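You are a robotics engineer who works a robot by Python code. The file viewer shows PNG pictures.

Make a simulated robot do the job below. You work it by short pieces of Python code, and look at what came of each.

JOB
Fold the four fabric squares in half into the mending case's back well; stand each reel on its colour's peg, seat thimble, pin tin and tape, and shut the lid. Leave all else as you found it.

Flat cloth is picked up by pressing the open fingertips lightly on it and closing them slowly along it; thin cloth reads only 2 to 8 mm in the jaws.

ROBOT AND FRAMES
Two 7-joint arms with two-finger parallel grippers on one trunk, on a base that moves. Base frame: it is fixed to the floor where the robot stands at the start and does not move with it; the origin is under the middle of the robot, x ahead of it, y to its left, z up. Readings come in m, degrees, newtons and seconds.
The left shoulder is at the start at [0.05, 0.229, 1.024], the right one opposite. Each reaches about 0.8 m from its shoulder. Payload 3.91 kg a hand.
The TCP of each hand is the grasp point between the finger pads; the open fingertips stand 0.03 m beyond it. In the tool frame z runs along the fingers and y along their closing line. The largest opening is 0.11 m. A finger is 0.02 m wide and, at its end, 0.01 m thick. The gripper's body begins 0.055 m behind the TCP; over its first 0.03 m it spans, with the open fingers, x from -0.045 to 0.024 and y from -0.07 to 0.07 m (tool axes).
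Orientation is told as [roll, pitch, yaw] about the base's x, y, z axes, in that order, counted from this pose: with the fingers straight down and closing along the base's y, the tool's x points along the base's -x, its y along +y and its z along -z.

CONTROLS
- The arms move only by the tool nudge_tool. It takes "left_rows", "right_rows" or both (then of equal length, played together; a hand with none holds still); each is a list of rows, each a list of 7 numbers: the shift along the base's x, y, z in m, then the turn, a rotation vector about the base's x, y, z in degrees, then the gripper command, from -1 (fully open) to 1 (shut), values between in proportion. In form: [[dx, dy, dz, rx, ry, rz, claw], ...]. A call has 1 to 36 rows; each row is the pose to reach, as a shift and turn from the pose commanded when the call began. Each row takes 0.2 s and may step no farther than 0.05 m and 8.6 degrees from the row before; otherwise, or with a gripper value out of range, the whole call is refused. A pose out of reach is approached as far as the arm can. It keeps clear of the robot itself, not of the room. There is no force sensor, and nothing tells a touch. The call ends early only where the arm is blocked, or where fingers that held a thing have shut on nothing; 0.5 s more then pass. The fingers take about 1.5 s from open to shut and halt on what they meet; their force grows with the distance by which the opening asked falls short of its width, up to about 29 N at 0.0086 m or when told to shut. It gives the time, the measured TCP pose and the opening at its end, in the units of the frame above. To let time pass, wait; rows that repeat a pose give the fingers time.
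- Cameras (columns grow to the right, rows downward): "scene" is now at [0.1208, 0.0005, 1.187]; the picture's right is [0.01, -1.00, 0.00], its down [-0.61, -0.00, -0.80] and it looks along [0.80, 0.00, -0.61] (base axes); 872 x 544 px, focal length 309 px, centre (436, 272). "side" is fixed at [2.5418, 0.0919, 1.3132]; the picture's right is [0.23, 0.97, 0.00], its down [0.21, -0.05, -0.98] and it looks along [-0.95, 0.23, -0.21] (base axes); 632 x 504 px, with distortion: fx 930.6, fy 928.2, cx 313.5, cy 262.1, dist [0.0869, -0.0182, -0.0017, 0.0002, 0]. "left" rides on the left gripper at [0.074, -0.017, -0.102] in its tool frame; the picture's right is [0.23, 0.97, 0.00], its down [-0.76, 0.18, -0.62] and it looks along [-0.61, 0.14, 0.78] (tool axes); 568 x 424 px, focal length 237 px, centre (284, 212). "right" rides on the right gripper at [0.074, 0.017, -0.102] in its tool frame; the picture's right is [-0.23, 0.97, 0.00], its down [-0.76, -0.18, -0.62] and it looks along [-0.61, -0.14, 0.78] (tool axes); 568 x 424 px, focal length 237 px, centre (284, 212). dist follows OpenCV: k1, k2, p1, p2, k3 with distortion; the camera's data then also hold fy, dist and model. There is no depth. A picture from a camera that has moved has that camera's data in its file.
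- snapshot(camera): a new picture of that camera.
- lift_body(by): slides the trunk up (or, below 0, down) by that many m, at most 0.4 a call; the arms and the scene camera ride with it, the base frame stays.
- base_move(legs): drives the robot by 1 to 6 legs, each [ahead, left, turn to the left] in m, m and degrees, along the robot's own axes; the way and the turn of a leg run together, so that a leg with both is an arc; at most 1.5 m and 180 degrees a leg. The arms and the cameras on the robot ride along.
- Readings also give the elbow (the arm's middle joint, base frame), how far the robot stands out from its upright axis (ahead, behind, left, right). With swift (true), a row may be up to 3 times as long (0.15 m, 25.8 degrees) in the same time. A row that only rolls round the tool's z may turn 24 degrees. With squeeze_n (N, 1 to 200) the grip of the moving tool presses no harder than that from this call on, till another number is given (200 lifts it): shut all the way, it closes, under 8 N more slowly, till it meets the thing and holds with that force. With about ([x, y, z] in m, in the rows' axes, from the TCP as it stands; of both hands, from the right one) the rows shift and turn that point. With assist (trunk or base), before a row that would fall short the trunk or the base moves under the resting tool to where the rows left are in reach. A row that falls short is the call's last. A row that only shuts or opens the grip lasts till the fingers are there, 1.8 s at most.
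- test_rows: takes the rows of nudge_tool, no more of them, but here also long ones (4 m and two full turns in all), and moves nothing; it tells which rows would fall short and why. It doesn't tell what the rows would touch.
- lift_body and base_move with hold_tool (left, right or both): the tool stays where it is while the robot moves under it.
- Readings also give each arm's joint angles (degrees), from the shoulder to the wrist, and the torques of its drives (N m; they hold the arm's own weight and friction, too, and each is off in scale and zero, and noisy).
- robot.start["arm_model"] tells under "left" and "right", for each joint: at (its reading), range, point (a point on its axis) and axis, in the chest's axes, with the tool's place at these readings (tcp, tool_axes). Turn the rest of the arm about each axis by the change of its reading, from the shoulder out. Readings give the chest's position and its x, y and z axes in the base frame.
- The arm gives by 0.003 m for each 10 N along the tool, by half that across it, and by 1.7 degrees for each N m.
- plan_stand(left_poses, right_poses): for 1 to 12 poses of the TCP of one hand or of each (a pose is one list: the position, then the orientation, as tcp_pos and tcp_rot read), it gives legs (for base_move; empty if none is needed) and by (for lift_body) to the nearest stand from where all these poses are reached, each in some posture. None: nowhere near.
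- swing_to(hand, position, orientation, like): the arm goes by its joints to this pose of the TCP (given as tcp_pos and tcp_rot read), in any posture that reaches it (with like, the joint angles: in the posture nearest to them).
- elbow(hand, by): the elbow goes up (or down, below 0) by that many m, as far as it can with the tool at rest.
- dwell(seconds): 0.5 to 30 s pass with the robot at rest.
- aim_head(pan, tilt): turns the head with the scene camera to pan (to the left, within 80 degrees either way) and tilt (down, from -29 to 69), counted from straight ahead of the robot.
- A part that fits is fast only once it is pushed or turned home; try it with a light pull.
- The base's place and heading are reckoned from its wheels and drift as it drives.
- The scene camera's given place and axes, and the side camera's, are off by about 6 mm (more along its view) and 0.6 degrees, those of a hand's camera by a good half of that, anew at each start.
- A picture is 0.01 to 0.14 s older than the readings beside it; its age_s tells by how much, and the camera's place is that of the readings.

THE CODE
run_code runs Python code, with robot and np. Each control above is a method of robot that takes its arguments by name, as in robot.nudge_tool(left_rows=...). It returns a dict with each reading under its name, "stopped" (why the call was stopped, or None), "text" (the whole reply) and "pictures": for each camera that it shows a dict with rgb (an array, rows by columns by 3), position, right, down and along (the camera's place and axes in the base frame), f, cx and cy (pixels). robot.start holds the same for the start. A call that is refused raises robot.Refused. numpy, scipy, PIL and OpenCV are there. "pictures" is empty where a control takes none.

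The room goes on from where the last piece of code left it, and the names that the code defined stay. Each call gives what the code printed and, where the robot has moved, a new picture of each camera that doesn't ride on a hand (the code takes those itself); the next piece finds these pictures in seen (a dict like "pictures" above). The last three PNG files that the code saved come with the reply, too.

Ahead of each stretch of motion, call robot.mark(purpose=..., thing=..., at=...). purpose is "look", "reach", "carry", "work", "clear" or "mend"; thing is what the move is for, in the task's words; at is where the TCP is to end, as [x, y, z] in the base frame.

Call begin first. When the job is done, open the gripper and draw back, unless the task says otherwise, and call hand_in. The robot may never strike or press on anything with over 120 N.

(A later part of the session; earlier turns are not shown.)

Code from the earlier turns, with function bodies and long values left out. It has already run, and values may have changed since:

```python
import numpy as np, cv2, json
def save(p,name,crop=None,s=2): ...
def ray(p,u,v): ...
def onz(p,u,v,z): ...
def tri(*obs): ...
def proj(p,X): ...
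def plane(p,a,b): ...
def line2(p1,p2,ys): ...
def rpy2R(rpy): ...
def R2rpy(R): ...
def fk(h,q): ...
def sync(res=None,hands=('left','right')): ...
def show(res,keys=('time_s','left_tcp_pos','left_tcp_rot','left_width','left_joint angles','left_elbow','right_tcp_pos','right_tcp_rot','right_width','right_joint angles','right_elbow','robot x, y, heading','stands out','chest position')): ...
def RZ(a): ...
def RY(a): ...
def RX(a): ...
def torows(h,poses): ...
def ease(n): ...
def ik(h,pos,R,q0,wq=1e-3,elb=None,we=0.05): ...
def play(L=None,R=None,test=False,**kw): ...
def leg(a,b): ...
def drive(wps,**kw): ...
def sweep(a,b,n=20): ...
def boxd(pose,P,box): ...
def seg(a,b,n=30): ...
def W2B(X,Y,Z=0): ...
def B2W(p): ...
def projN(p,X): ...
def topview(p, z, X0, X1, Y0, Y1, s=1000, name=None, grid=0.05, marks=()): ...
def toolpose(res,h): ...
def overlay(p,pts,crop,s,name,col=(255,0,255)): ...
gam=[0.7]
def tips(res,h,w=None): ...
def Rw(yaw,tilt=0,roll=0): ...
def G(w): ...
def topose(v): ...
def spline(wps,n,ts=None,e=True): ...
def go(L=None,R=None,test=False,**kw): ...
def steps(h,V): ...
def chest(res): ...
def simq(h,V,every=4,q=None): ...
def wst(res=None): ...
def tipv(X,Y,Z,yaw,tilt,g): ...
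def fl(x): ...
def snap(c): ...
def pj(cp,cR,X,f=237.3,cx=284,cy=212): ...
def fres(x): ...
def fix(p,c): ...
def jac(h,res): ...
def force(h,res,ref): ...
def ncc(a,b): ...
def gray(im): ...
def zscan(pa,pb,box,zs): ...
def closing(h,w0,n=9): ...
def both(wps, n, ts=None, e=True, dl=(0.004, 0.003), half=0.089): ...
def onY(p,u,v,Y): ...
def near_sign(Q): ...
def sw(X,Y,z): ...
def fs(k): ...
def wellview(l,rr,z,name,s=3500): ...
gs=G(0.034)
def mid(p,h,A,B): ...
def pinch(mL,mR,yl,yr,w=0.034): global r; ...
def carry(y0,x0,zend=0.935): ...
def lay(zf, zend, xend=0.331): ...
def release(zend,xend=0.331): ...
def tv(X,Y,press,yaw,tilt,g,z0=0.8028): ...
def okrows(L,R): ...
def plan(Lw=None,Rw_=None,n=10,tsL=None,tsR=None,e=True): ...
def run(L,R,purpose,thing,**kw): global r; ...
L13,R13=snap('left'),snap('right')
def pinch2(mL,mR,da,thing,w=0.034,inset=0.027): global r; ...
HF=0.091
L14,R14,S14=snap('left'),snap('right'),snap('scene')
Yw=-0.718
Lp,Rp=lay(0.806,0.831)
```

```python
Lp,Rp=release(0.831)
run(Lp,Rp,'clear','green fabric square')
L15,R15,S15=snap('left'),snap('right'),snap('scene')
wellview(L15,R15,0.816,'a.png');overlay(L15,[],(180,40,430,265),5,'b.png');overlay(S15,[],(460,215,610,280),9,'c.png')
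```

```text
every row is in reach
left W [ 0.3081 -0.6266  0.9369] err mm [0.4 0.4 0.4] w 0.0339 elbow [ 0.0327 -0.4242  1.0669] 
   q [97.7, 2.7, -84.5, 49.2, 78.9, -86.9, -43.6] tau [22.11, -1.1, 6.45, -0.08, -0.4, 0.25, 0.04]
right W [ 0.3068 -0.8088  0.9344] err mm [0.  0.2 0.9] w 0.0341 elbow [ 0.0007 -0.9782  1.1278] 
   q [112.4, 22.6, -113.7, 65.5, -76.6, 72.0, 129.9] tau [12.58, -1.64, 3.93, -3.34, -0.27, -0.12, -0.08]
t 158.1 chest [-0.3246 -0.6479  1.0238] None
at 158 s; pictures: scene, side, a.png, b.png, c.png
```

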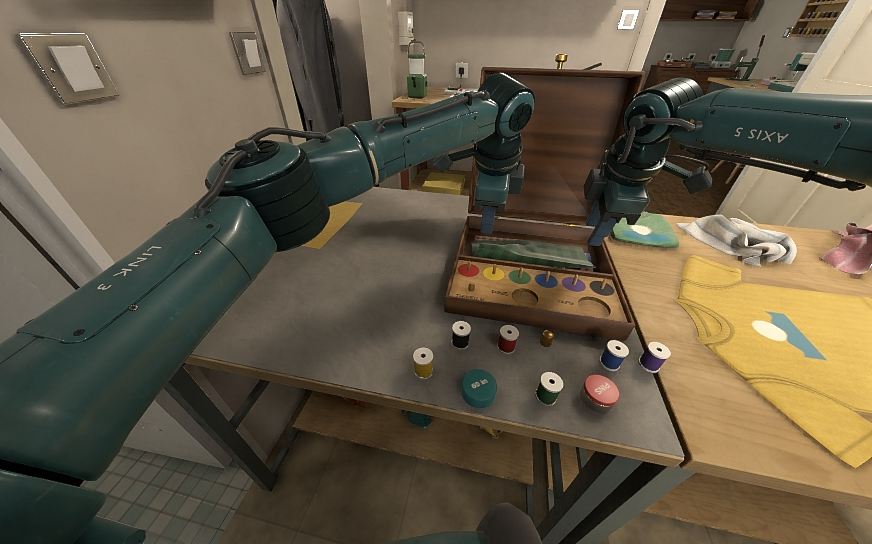

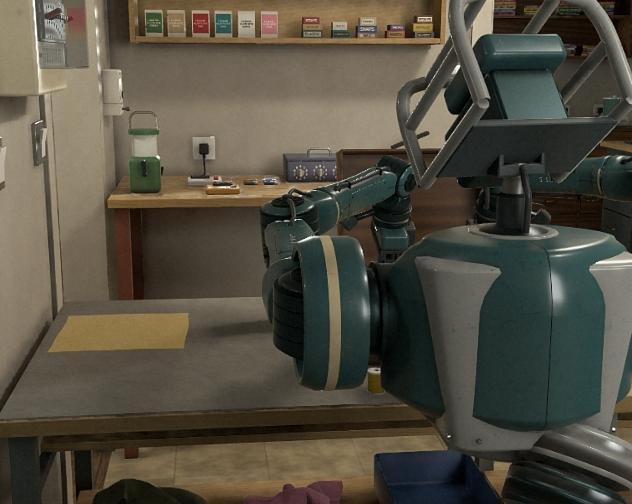

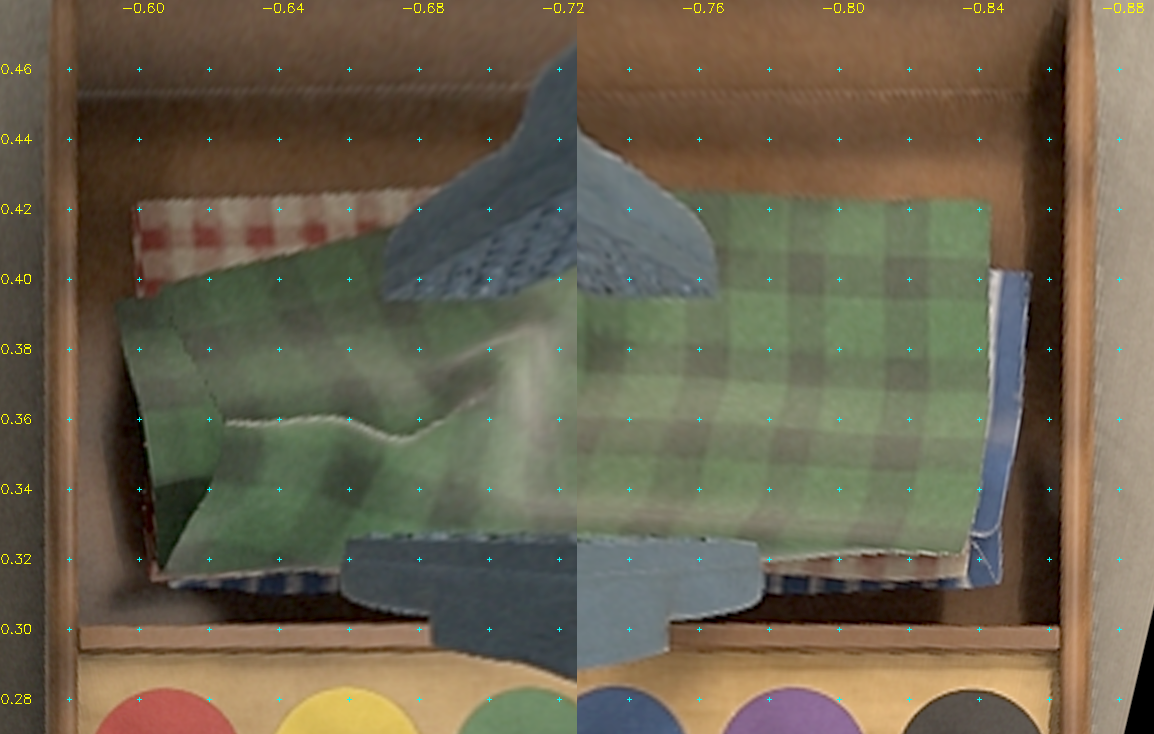

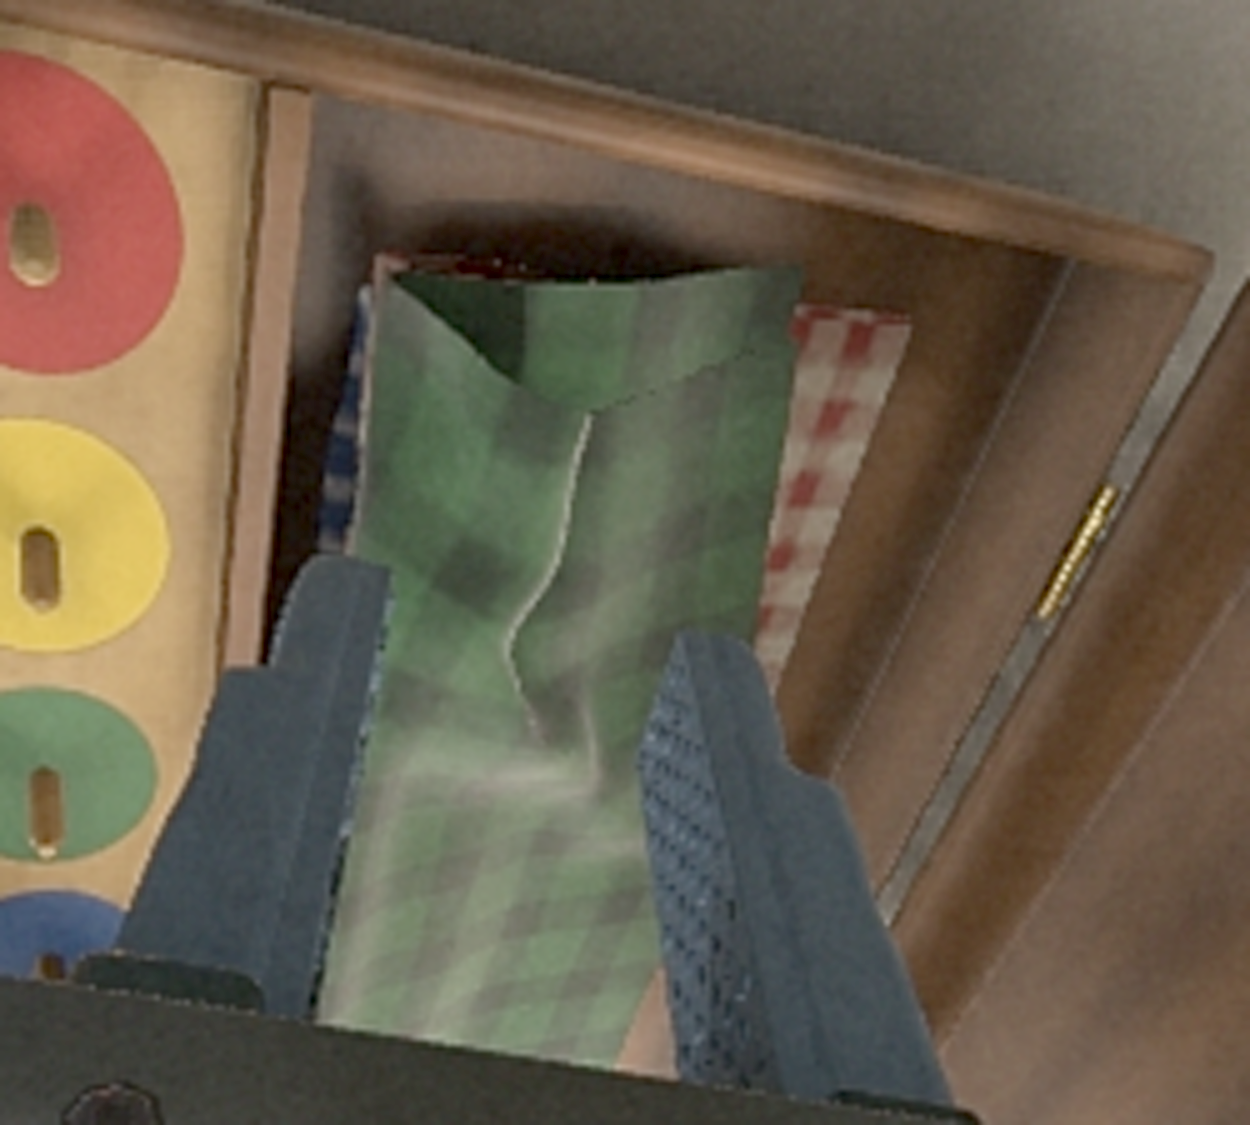

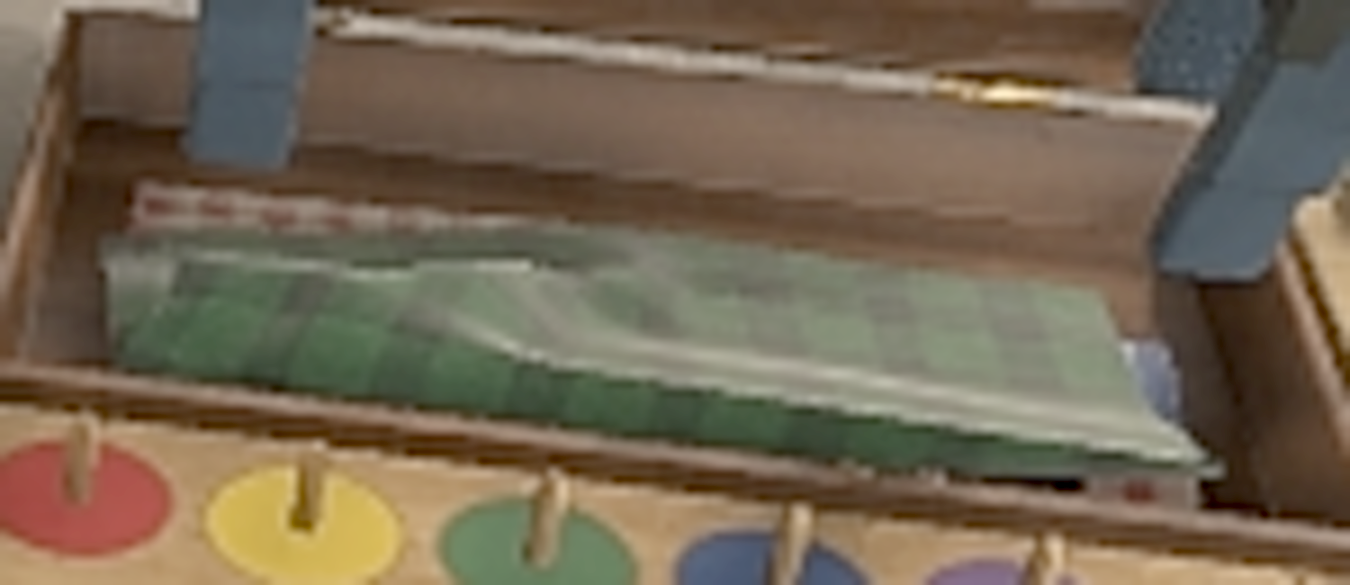

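```python
l,rr,ss=fix(L15,'left'),fix(R15,'right'),fix(S15,'scene')
P_={}
for n,A,B in[('fold',(385,272),(118,358)),('tent',(592,412),(180,255)),('tophem',(795,335),(175,238)),('bothem',(803,266),(103,245)),('redcorner',(912,322),(142,183)),('kink',(508,655),(385,280))]:
    X,e=tri((l,180+A[0]/5,40+A[1]/5),(ss,460+B[0]/9,215+B[1]/9));P_[n]=B2W(X);print(n,B2W(X),e)
print(np.linalg.norm(P_['fold']-P_['tent']),np.linalg.norm(P_['tophem']-P_['tent']),np.linalg.norm(P_['fold']-P_['bothem']))
overlay(R15,[],(130,40,380,265),5,'a.png');gam[0]=0.5;overlay(L15,[],(240,75,380,150),9,'b.png');gam[0]=0.65
```

```text
fold [ 0.312  -0.6022  0.8333] [0.0, 0.0]
tent [ 0.3478 -0.6144  0.8409] [0.0024, 0.0024]
tophem [ 0.4049 -0.6081  0.8075] [0.0008, 0.0008]
bothem [ 0.3997 -0.5928  0.8078] [0.002, 0.002]
redcorner [ 0.4279 -0.5991  0.8101] [0.0015, 0.0015]
kink [ 0.3424 -0.6607  0.844 ] [0.0021, 0.0021]
0.03858965025195476 0.06644157324378418 0.09180265346189263
at 158 s; pictures: a.png, b.png
```

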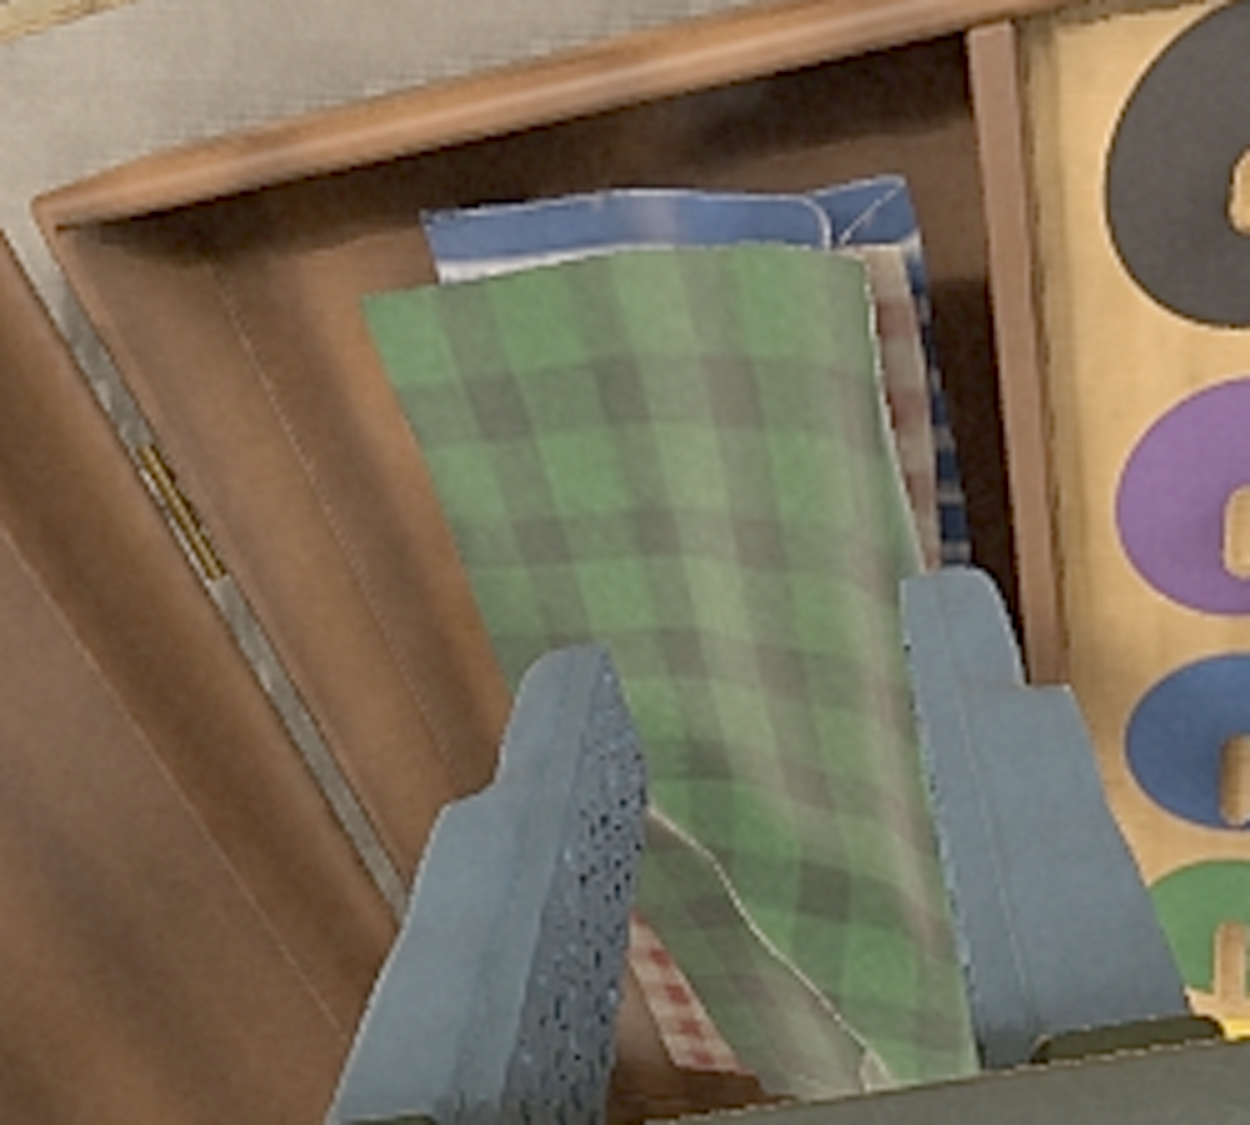

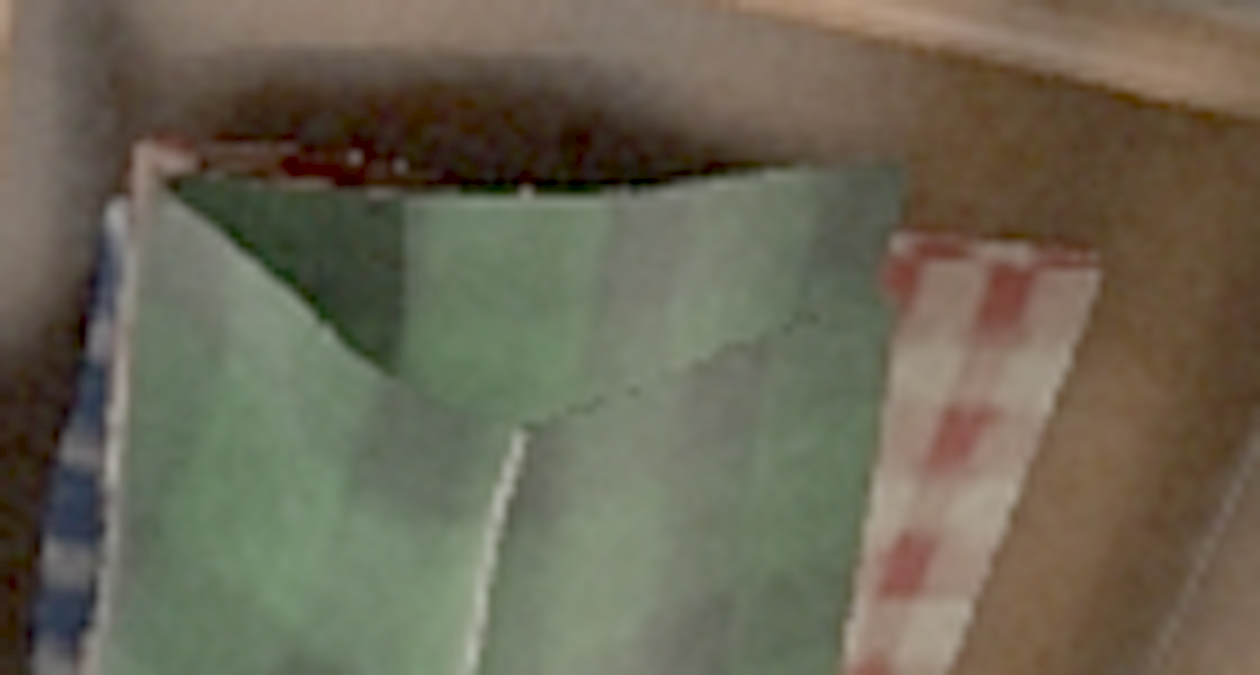

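```python
gc=G(0.014)
Lp,Rp=plan([tipv(0.346,-0.645,0.862,-90,20,gc),tipv(0.355,-0.645,0.822,-90,21,gc)],[tipv(0.350,-0.785,0.858,-270,20,gc),tipv(0.356,-0.785,0.8185,-270,21,gc)],9,tsL=[0,1,2.2],tsR=[0,1,2.2])
run(Lp,Rp,'work','green fabric square (pat the pile flat)')
overlay(snap('left'),[],(180,70,450,265),5,'a.png');overlay(snap('right'),[],(110,70,380,265),5,'b.png');overlay(snap('scene'),[],(460,215,610,280),9,'c.png')
```

```text
every row is in reach
!! right off by [0.0004 0.0003 0.003 ] None
left W [ 0.3438 -0.6444  0.8505] err mm [-0.5  0.6  0.5] w 0.0136 elbow [ 0.0318 -0.4681  1.0211] 
   q [89.3, -5.6, -86.5, 34.2, 72.9, -75.1, -48.5] tau [23.52, -1.71, 4.97, 0.4, -0.29, 0.23, 0.02]
right W [ 0.3449 -0.7854  0.8495] err mm [-0.3 -0.4  3. ] w 0.0141 elbow [ 0.0256 -0.9406  1.077 ] 
   q [101.6, 15.3, -115.2, 54.9, -80.9, 62.3, 129.1] tau [11.51, -0.36, 2.23, -2.72, -0.31, -0.15, -0.04]
t 160.4 chest [-0.3251 -0.6478  1.0238] None
at 160 s; pictures: scene, side, a.png, b.png, c.png
```

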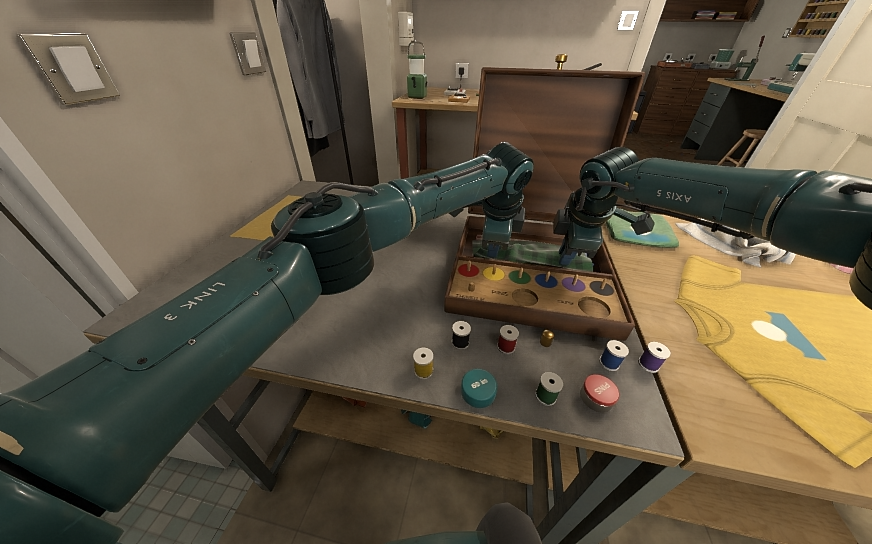

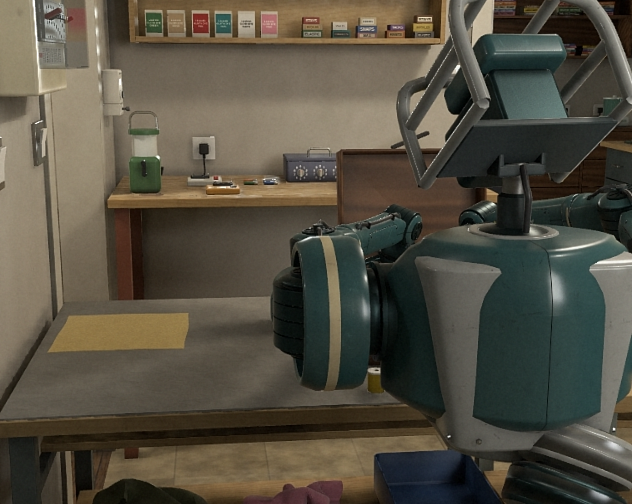

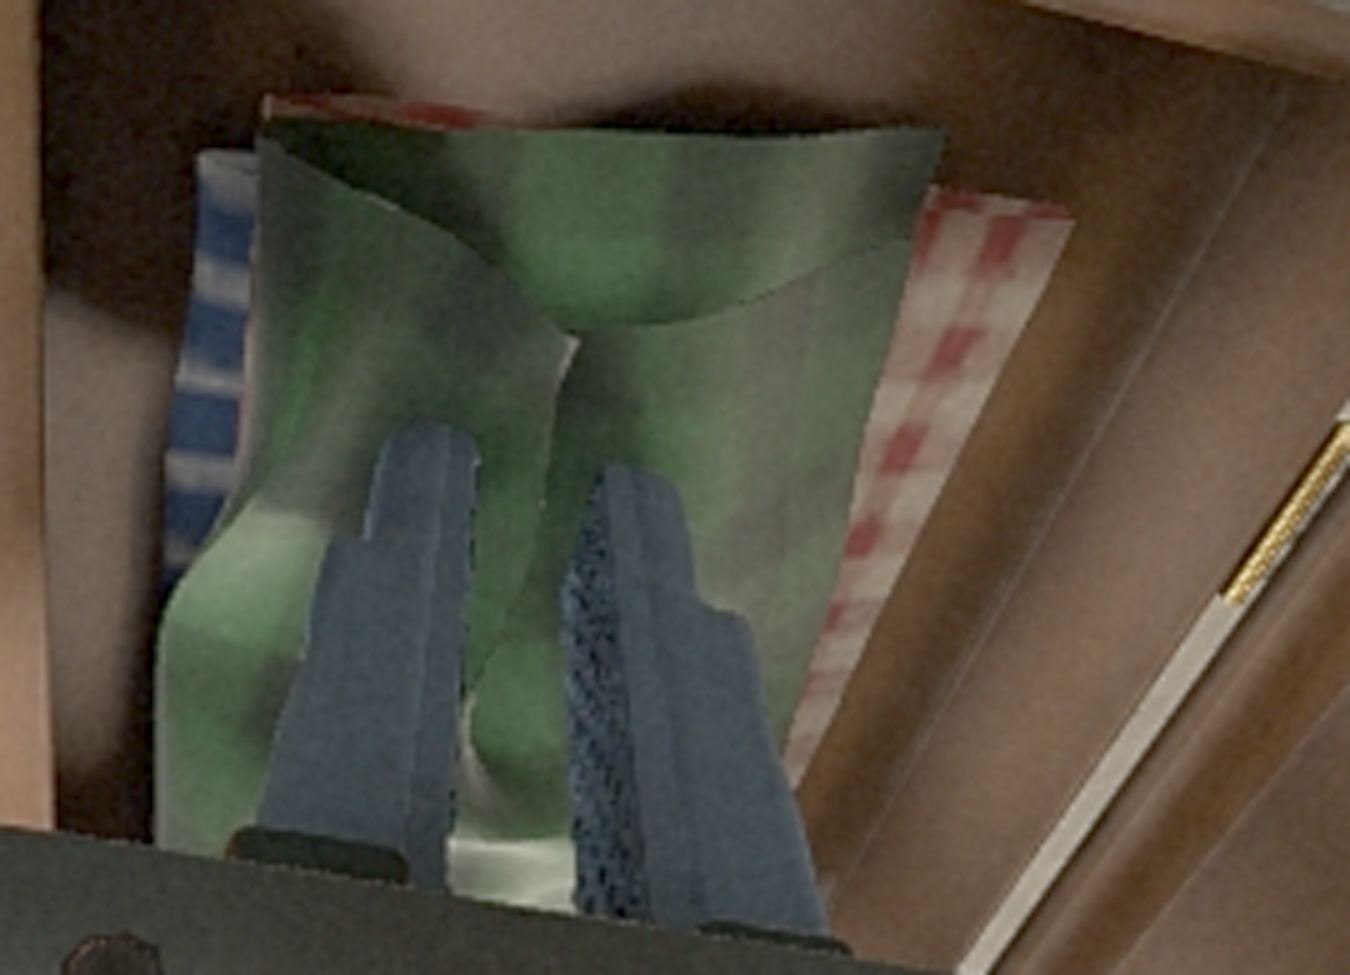

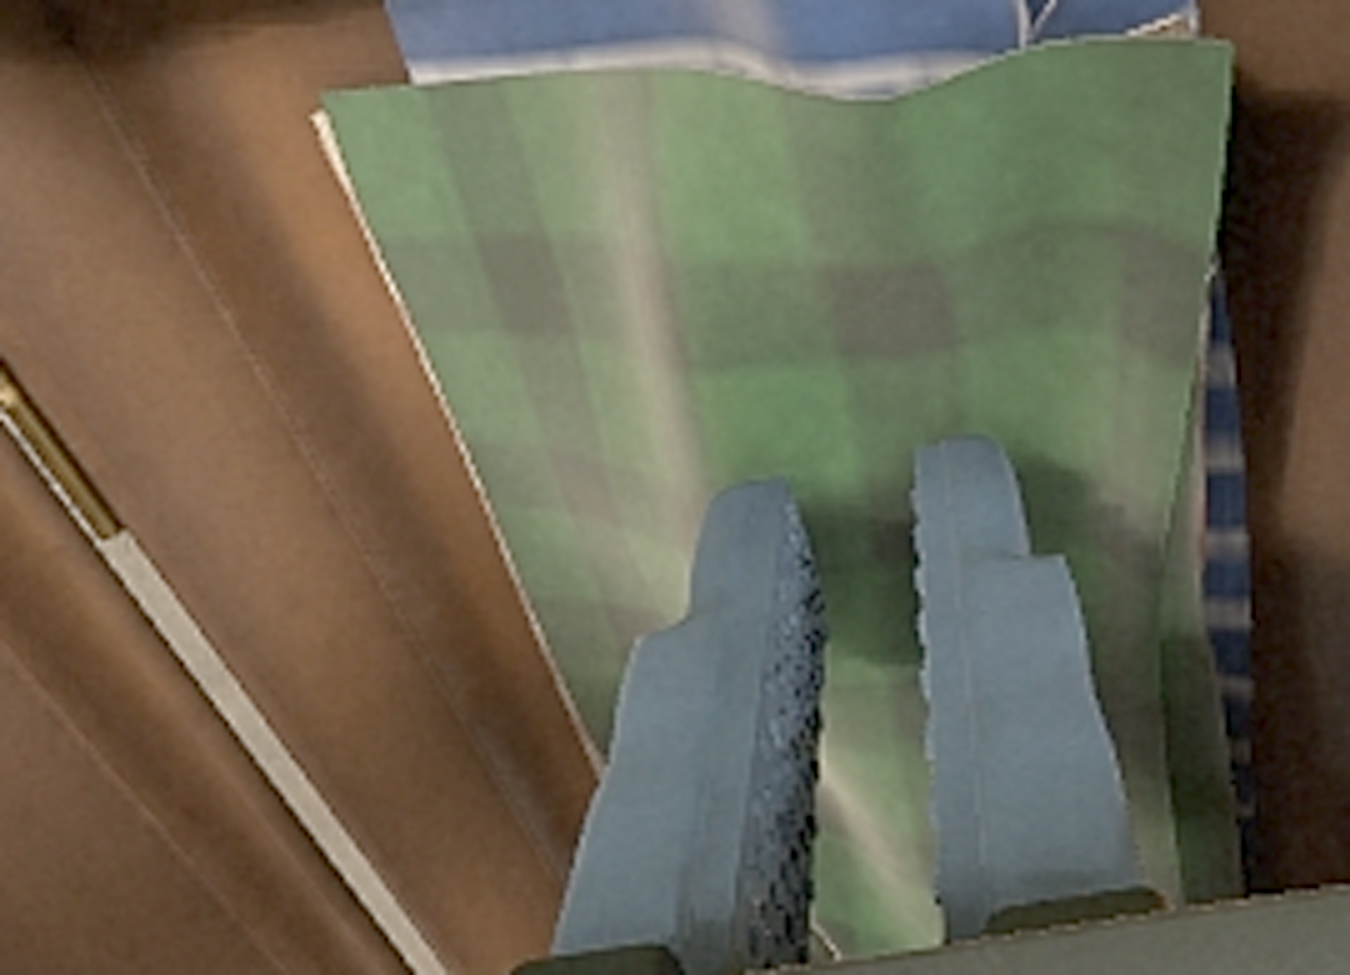

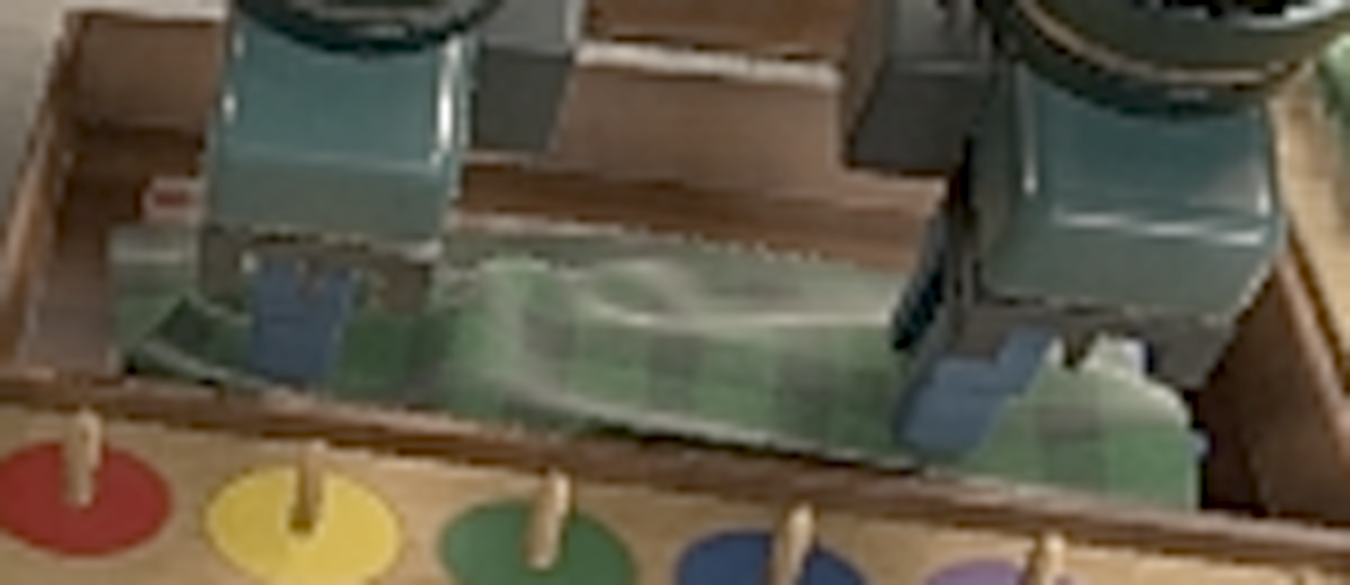

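```python
Lp,Rp=plan([tipv(0.345,-0.643,0.855,-90,20,gc),tipv(0.32,-0.63,0.905,-90,18,gs)],[tipv(0.346,-0.785,0.852,-270,20,gc),tipv(0.315,-0.80,0.905,-270,18,gs)],6)
run(Lp,Rp,'clear','green fabric square')
L15,R15,S15=snap('left'),snap('right'),snap('scene')
wellview(L15,R15,0.812,'a.png');overlay(L15,[],(180,40,430,265),5,'b.png');overlay(S15,[],(460,215,610,280),9,'c.png')
```

```text
every row is in reach
left W [ 0.311  -0.6298  0.9336] err mm [0.3 0.2 0.1] w 0.0339 elbow [ 0.0316 -0.4314  1.0659] 
   q [97.8, 1.3, -85.0, 46.8, 79.3, -86.5, -44.7] tau [21.87, -1.04, 6.07, -0.24, -0.32, 0.33, 0.02]
right W [ 0.3054 -0.8002  0.9333] err mm [-0.3 -0.2 -0.2] w 0.0341 elbow [ 0.002  -0.9749  1.126 ] 
   q [112.0, 21.9, -112.8, 65.8, -77.6, 72.3, 131.2] tau [12.44, -1.91, 3.79, -3.61, -0.26, -0.22, -0.05]
t 162.2 chest [-0.3248 -0.6481  1.0224] None
at 162 s; pictures: scene, side, a.png, b.png, c.png
```

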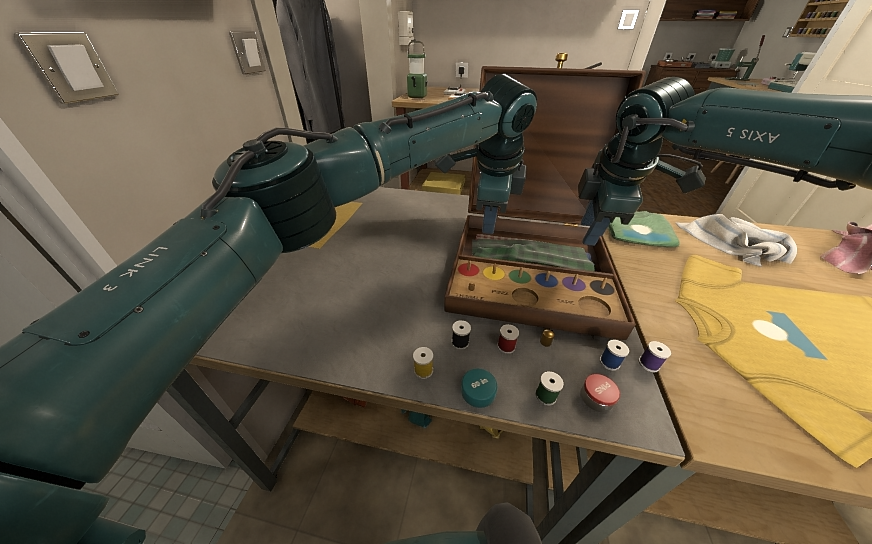

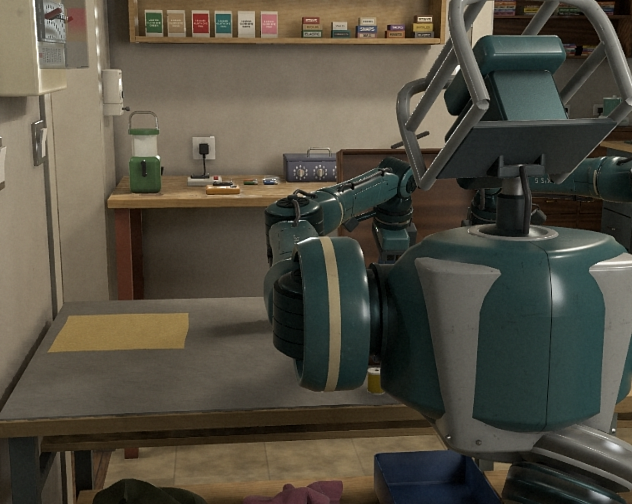

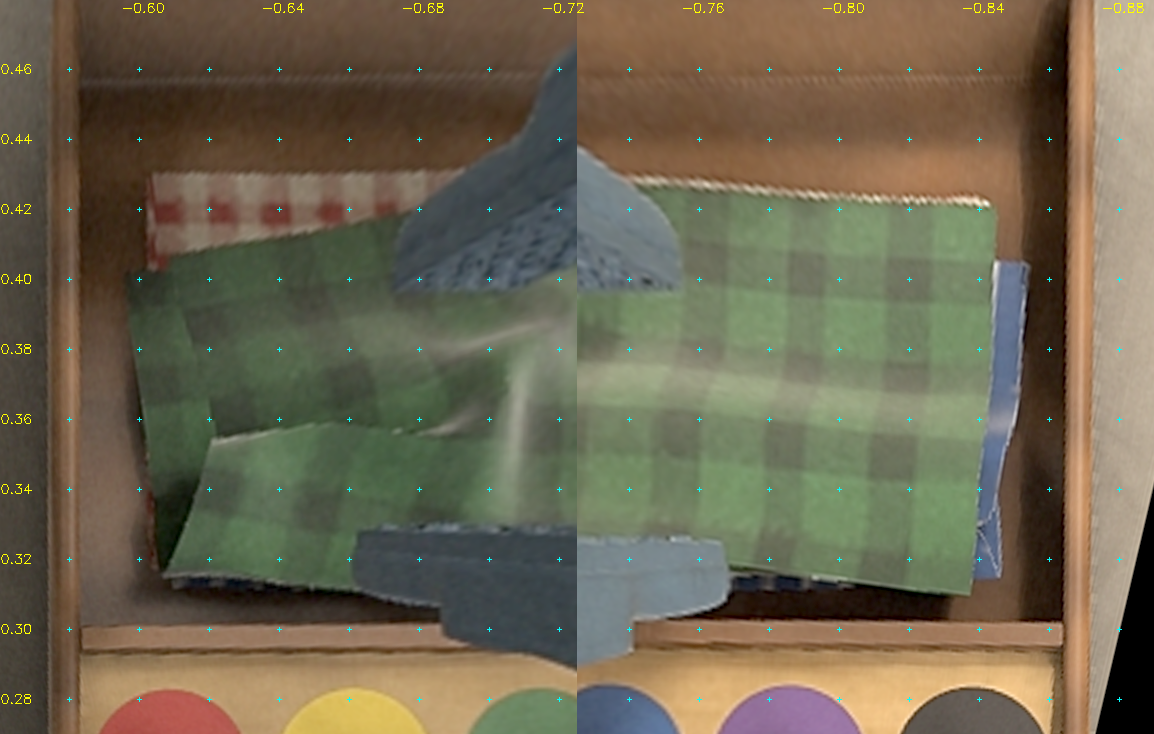

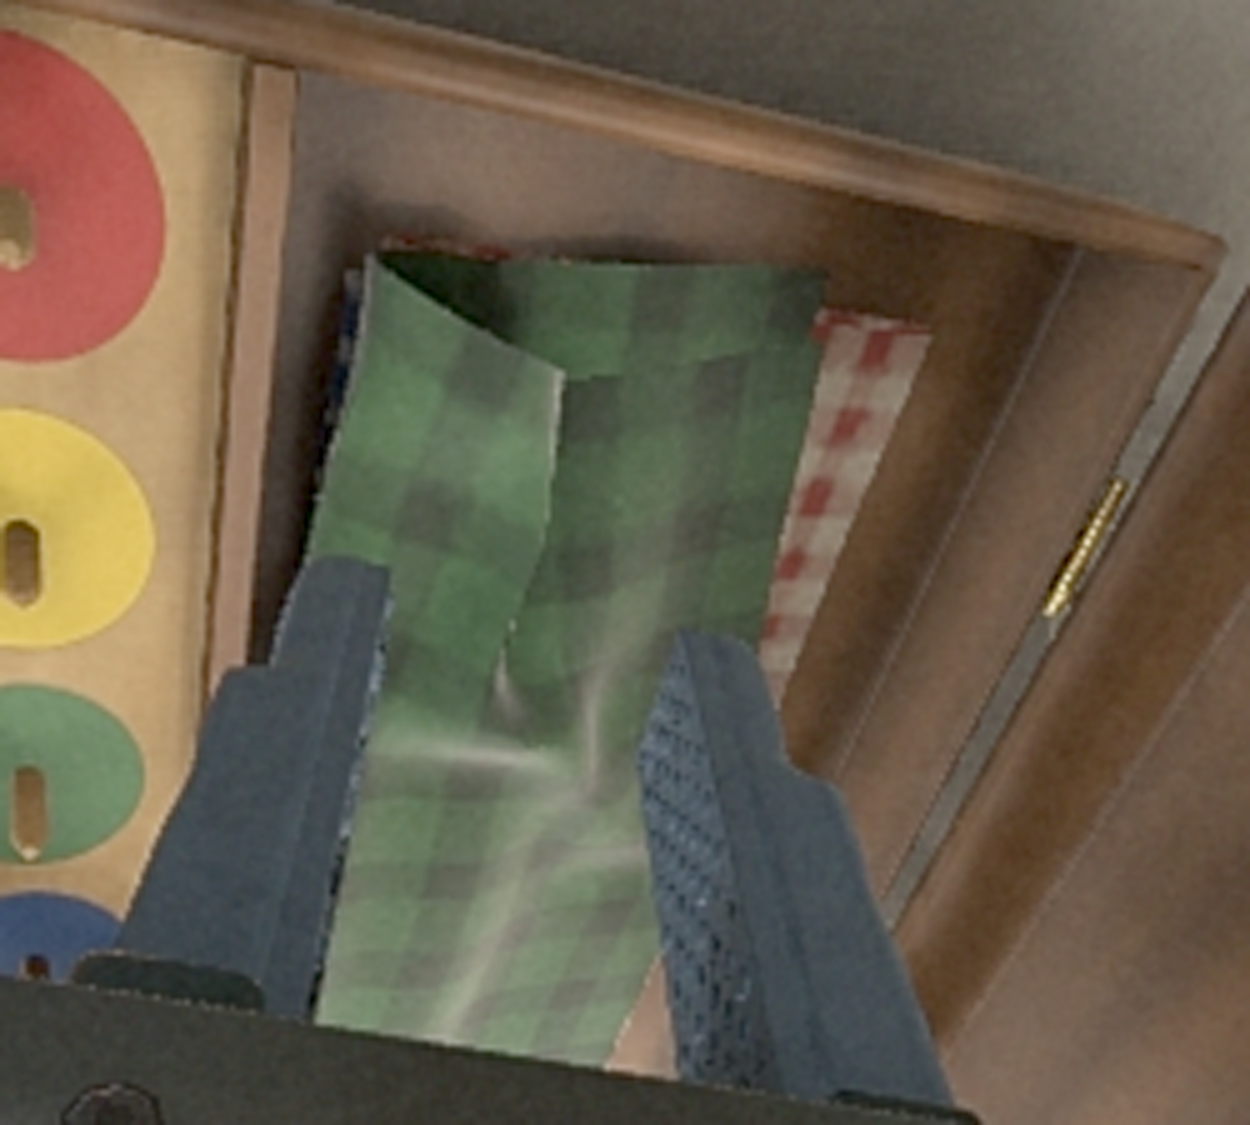

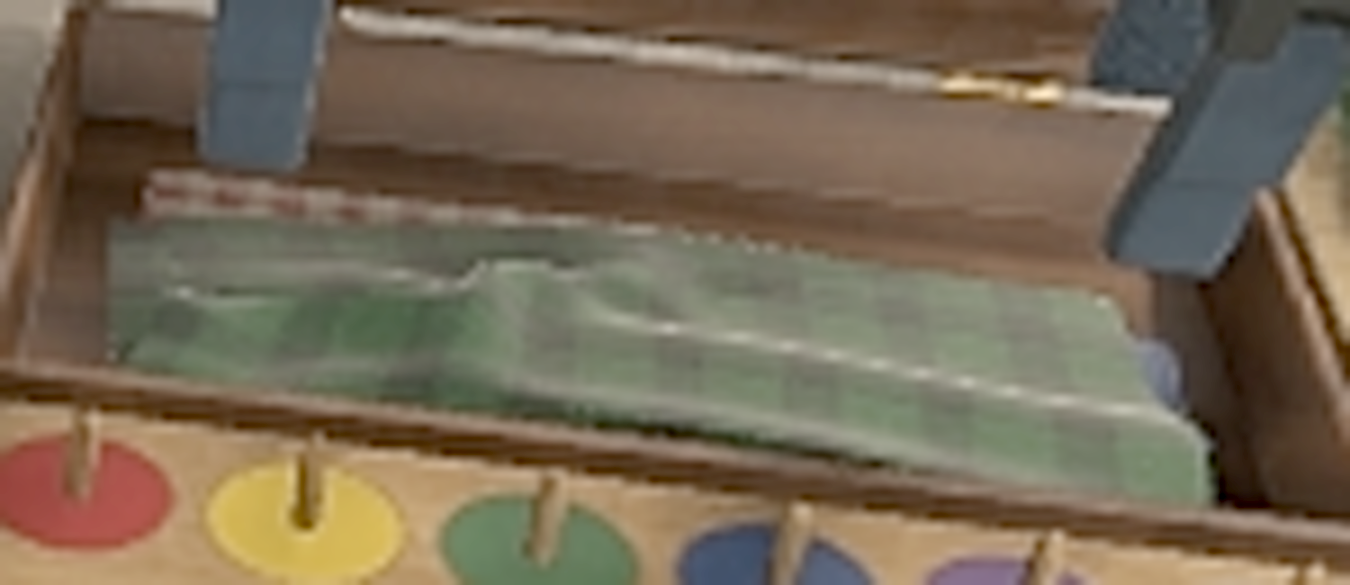

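```python
def dv(X,Y,press,tot,g,yaw=-135,z0=0.8028):
    s=np.sin(np.radians(tot))/np.sqrt(2);ro=np.degrees(np.arcsin(s));t=np.degrees(np.arcsin(s/np.cos(np.radians(ro))))
    return np.array([X-0.03*s,Y-0.03*s,z0+0.03*np.cos(np.radians(tot))+0.01*np.sin(np.radians(tot))-press,yaw,t,ro,g])
l=fix(L13,'left');print(B2W(onz(l,549,19,0.8028)))
Lp,Rp=plan([[0.30,-0.50,0.94,-105,14,3,G(0.025)],dv(0.34,-0.25,-0.04,16,gc,-132),dv(0.346,-0.231,-0.012,16,gc),dv(0.346,-0.231,0.0025,16,gc)],[[0.17,-0.72,0.94,-270,0,0,gs]],19,tsL=[0,4.5,13,15.5,19])
run(Lp,Rp,'reach','yellow fabric square');save(snap('left'),'a.png')
```

```text
[ 0.3115 -0.2581  0.8028]
every row is in reach
left W [ 0.3401 -0.2364  0.8326] err mm [-0.1  0.4  0.7] w 0.0143 elbow [ 0.0018 -0.2784  1.0179] 
   q [88.8, 30.4, -88.9, 33.4, 76.9, -78.6, -129.8] tau [20.69, -1.02, 3.96, 0.16, -0.18, 0.12, 0.07]
right W [ 0.1698 -0.7209  0.9404] err mm [-0.2 -0.9  0.4] w 0.0341 elbow [-0.0057 -0.9652  1.152 ] 
   q [116.9, 20.0, -109.6, 83.3, -63.7, 84.0, 147.8] tau [11.09, -0.09, 3.66, -3.51, -0.17, 0.05, -0.04]
t 166.8 chest [-0.3247 -0.6484  1.0237] None
at 167 s; pictures: scene, side, a.png
```

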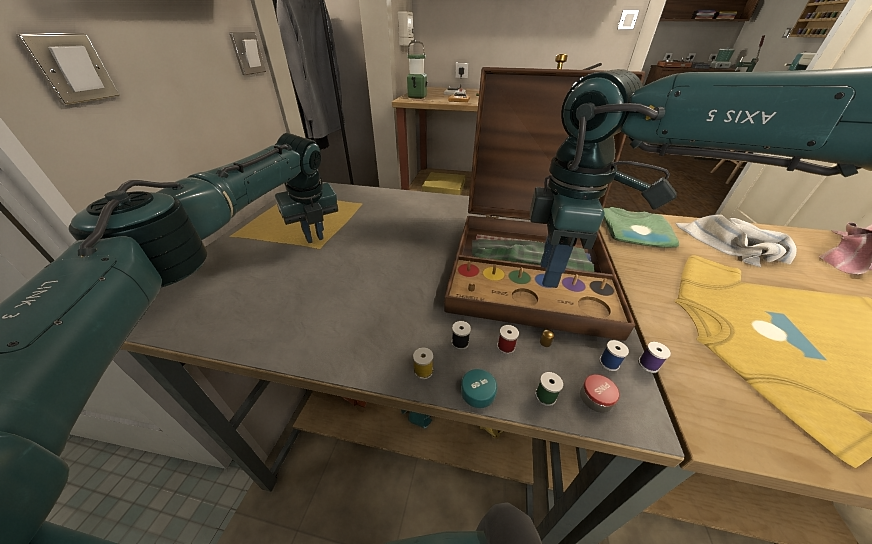

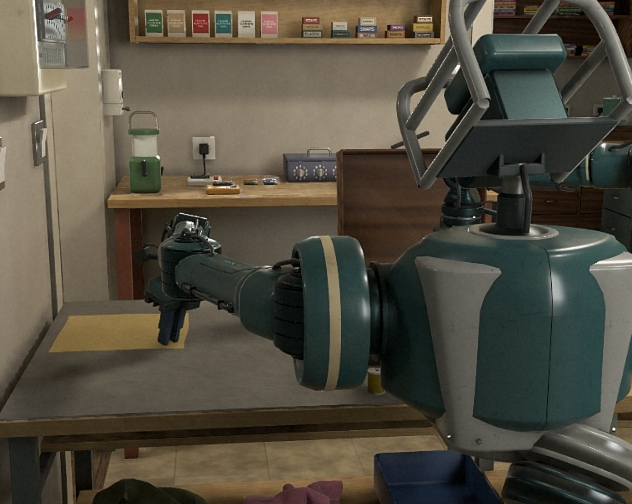

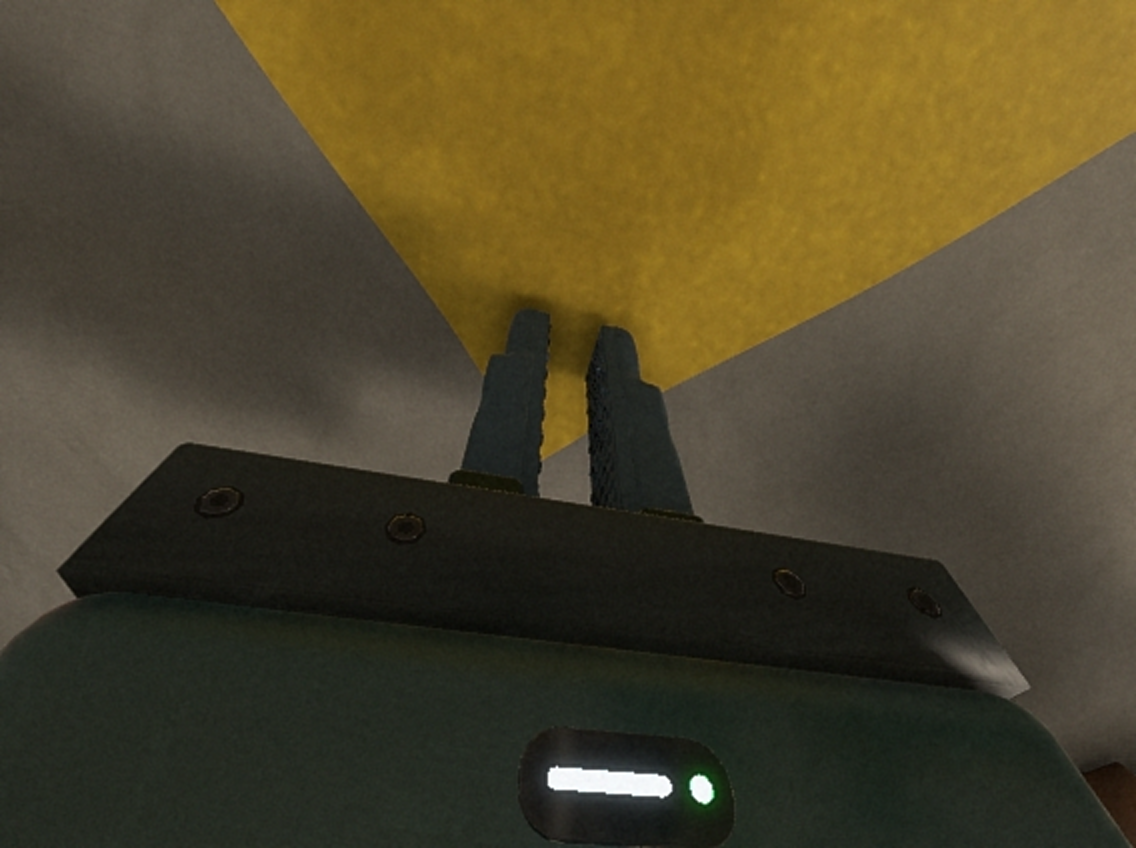

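```python
Lp,_=plan([dv(0.339,-0.238,0.0038,15.5,gc),dv(0.24,-0.333,0.0027,4,gc),dv(0.20,-0.371,0.0023,1,gc),dv(0.072,-0.495,0.002,0,gc)],None,20,tsL=[0,0.7,7.8,10.7,20])
run(Lp,None,'carry','yellow fabric square (slide it into reach)');save(snap('left'),'a.png');topview(fix(snap('scene'),'scene'),0.801,-0.03,0.45,-0.68,-0.15,2200,'b.png',grid=0.025)
```

```text
every row is in reach
left W [ 0.0727 -0.4937  0.833 ] err mm [0.7 1.3 2.2] w 0.0143 elbow [-0.0412 -0.2157  1.013 ] 
   q [87.3, 44.6, -86.9, 116.5, 88.6, -91.8, -63.2] tau [11.71, -2.35, 6.37, 1.03, 0.38, 0.28, 0.02]
right W [ 0.1699 -0.7209  0.9404] err mm [-0.1 -0.9  0.4] w 0.0341 elbow [-0.0057 -0.9652  1.152 ] 
   q [116.9, 20.0, -109.5, 83.3, -63.7, 84.1, 147.7] tau [11.12, -0.26, 4.02, -3.08, -0.21, 0.02, -0.01]
t 171.2 chest [-0.3249 -0.6481  1.0228] None
at 171 s; pictures: scene, side, a.png, b.png
```

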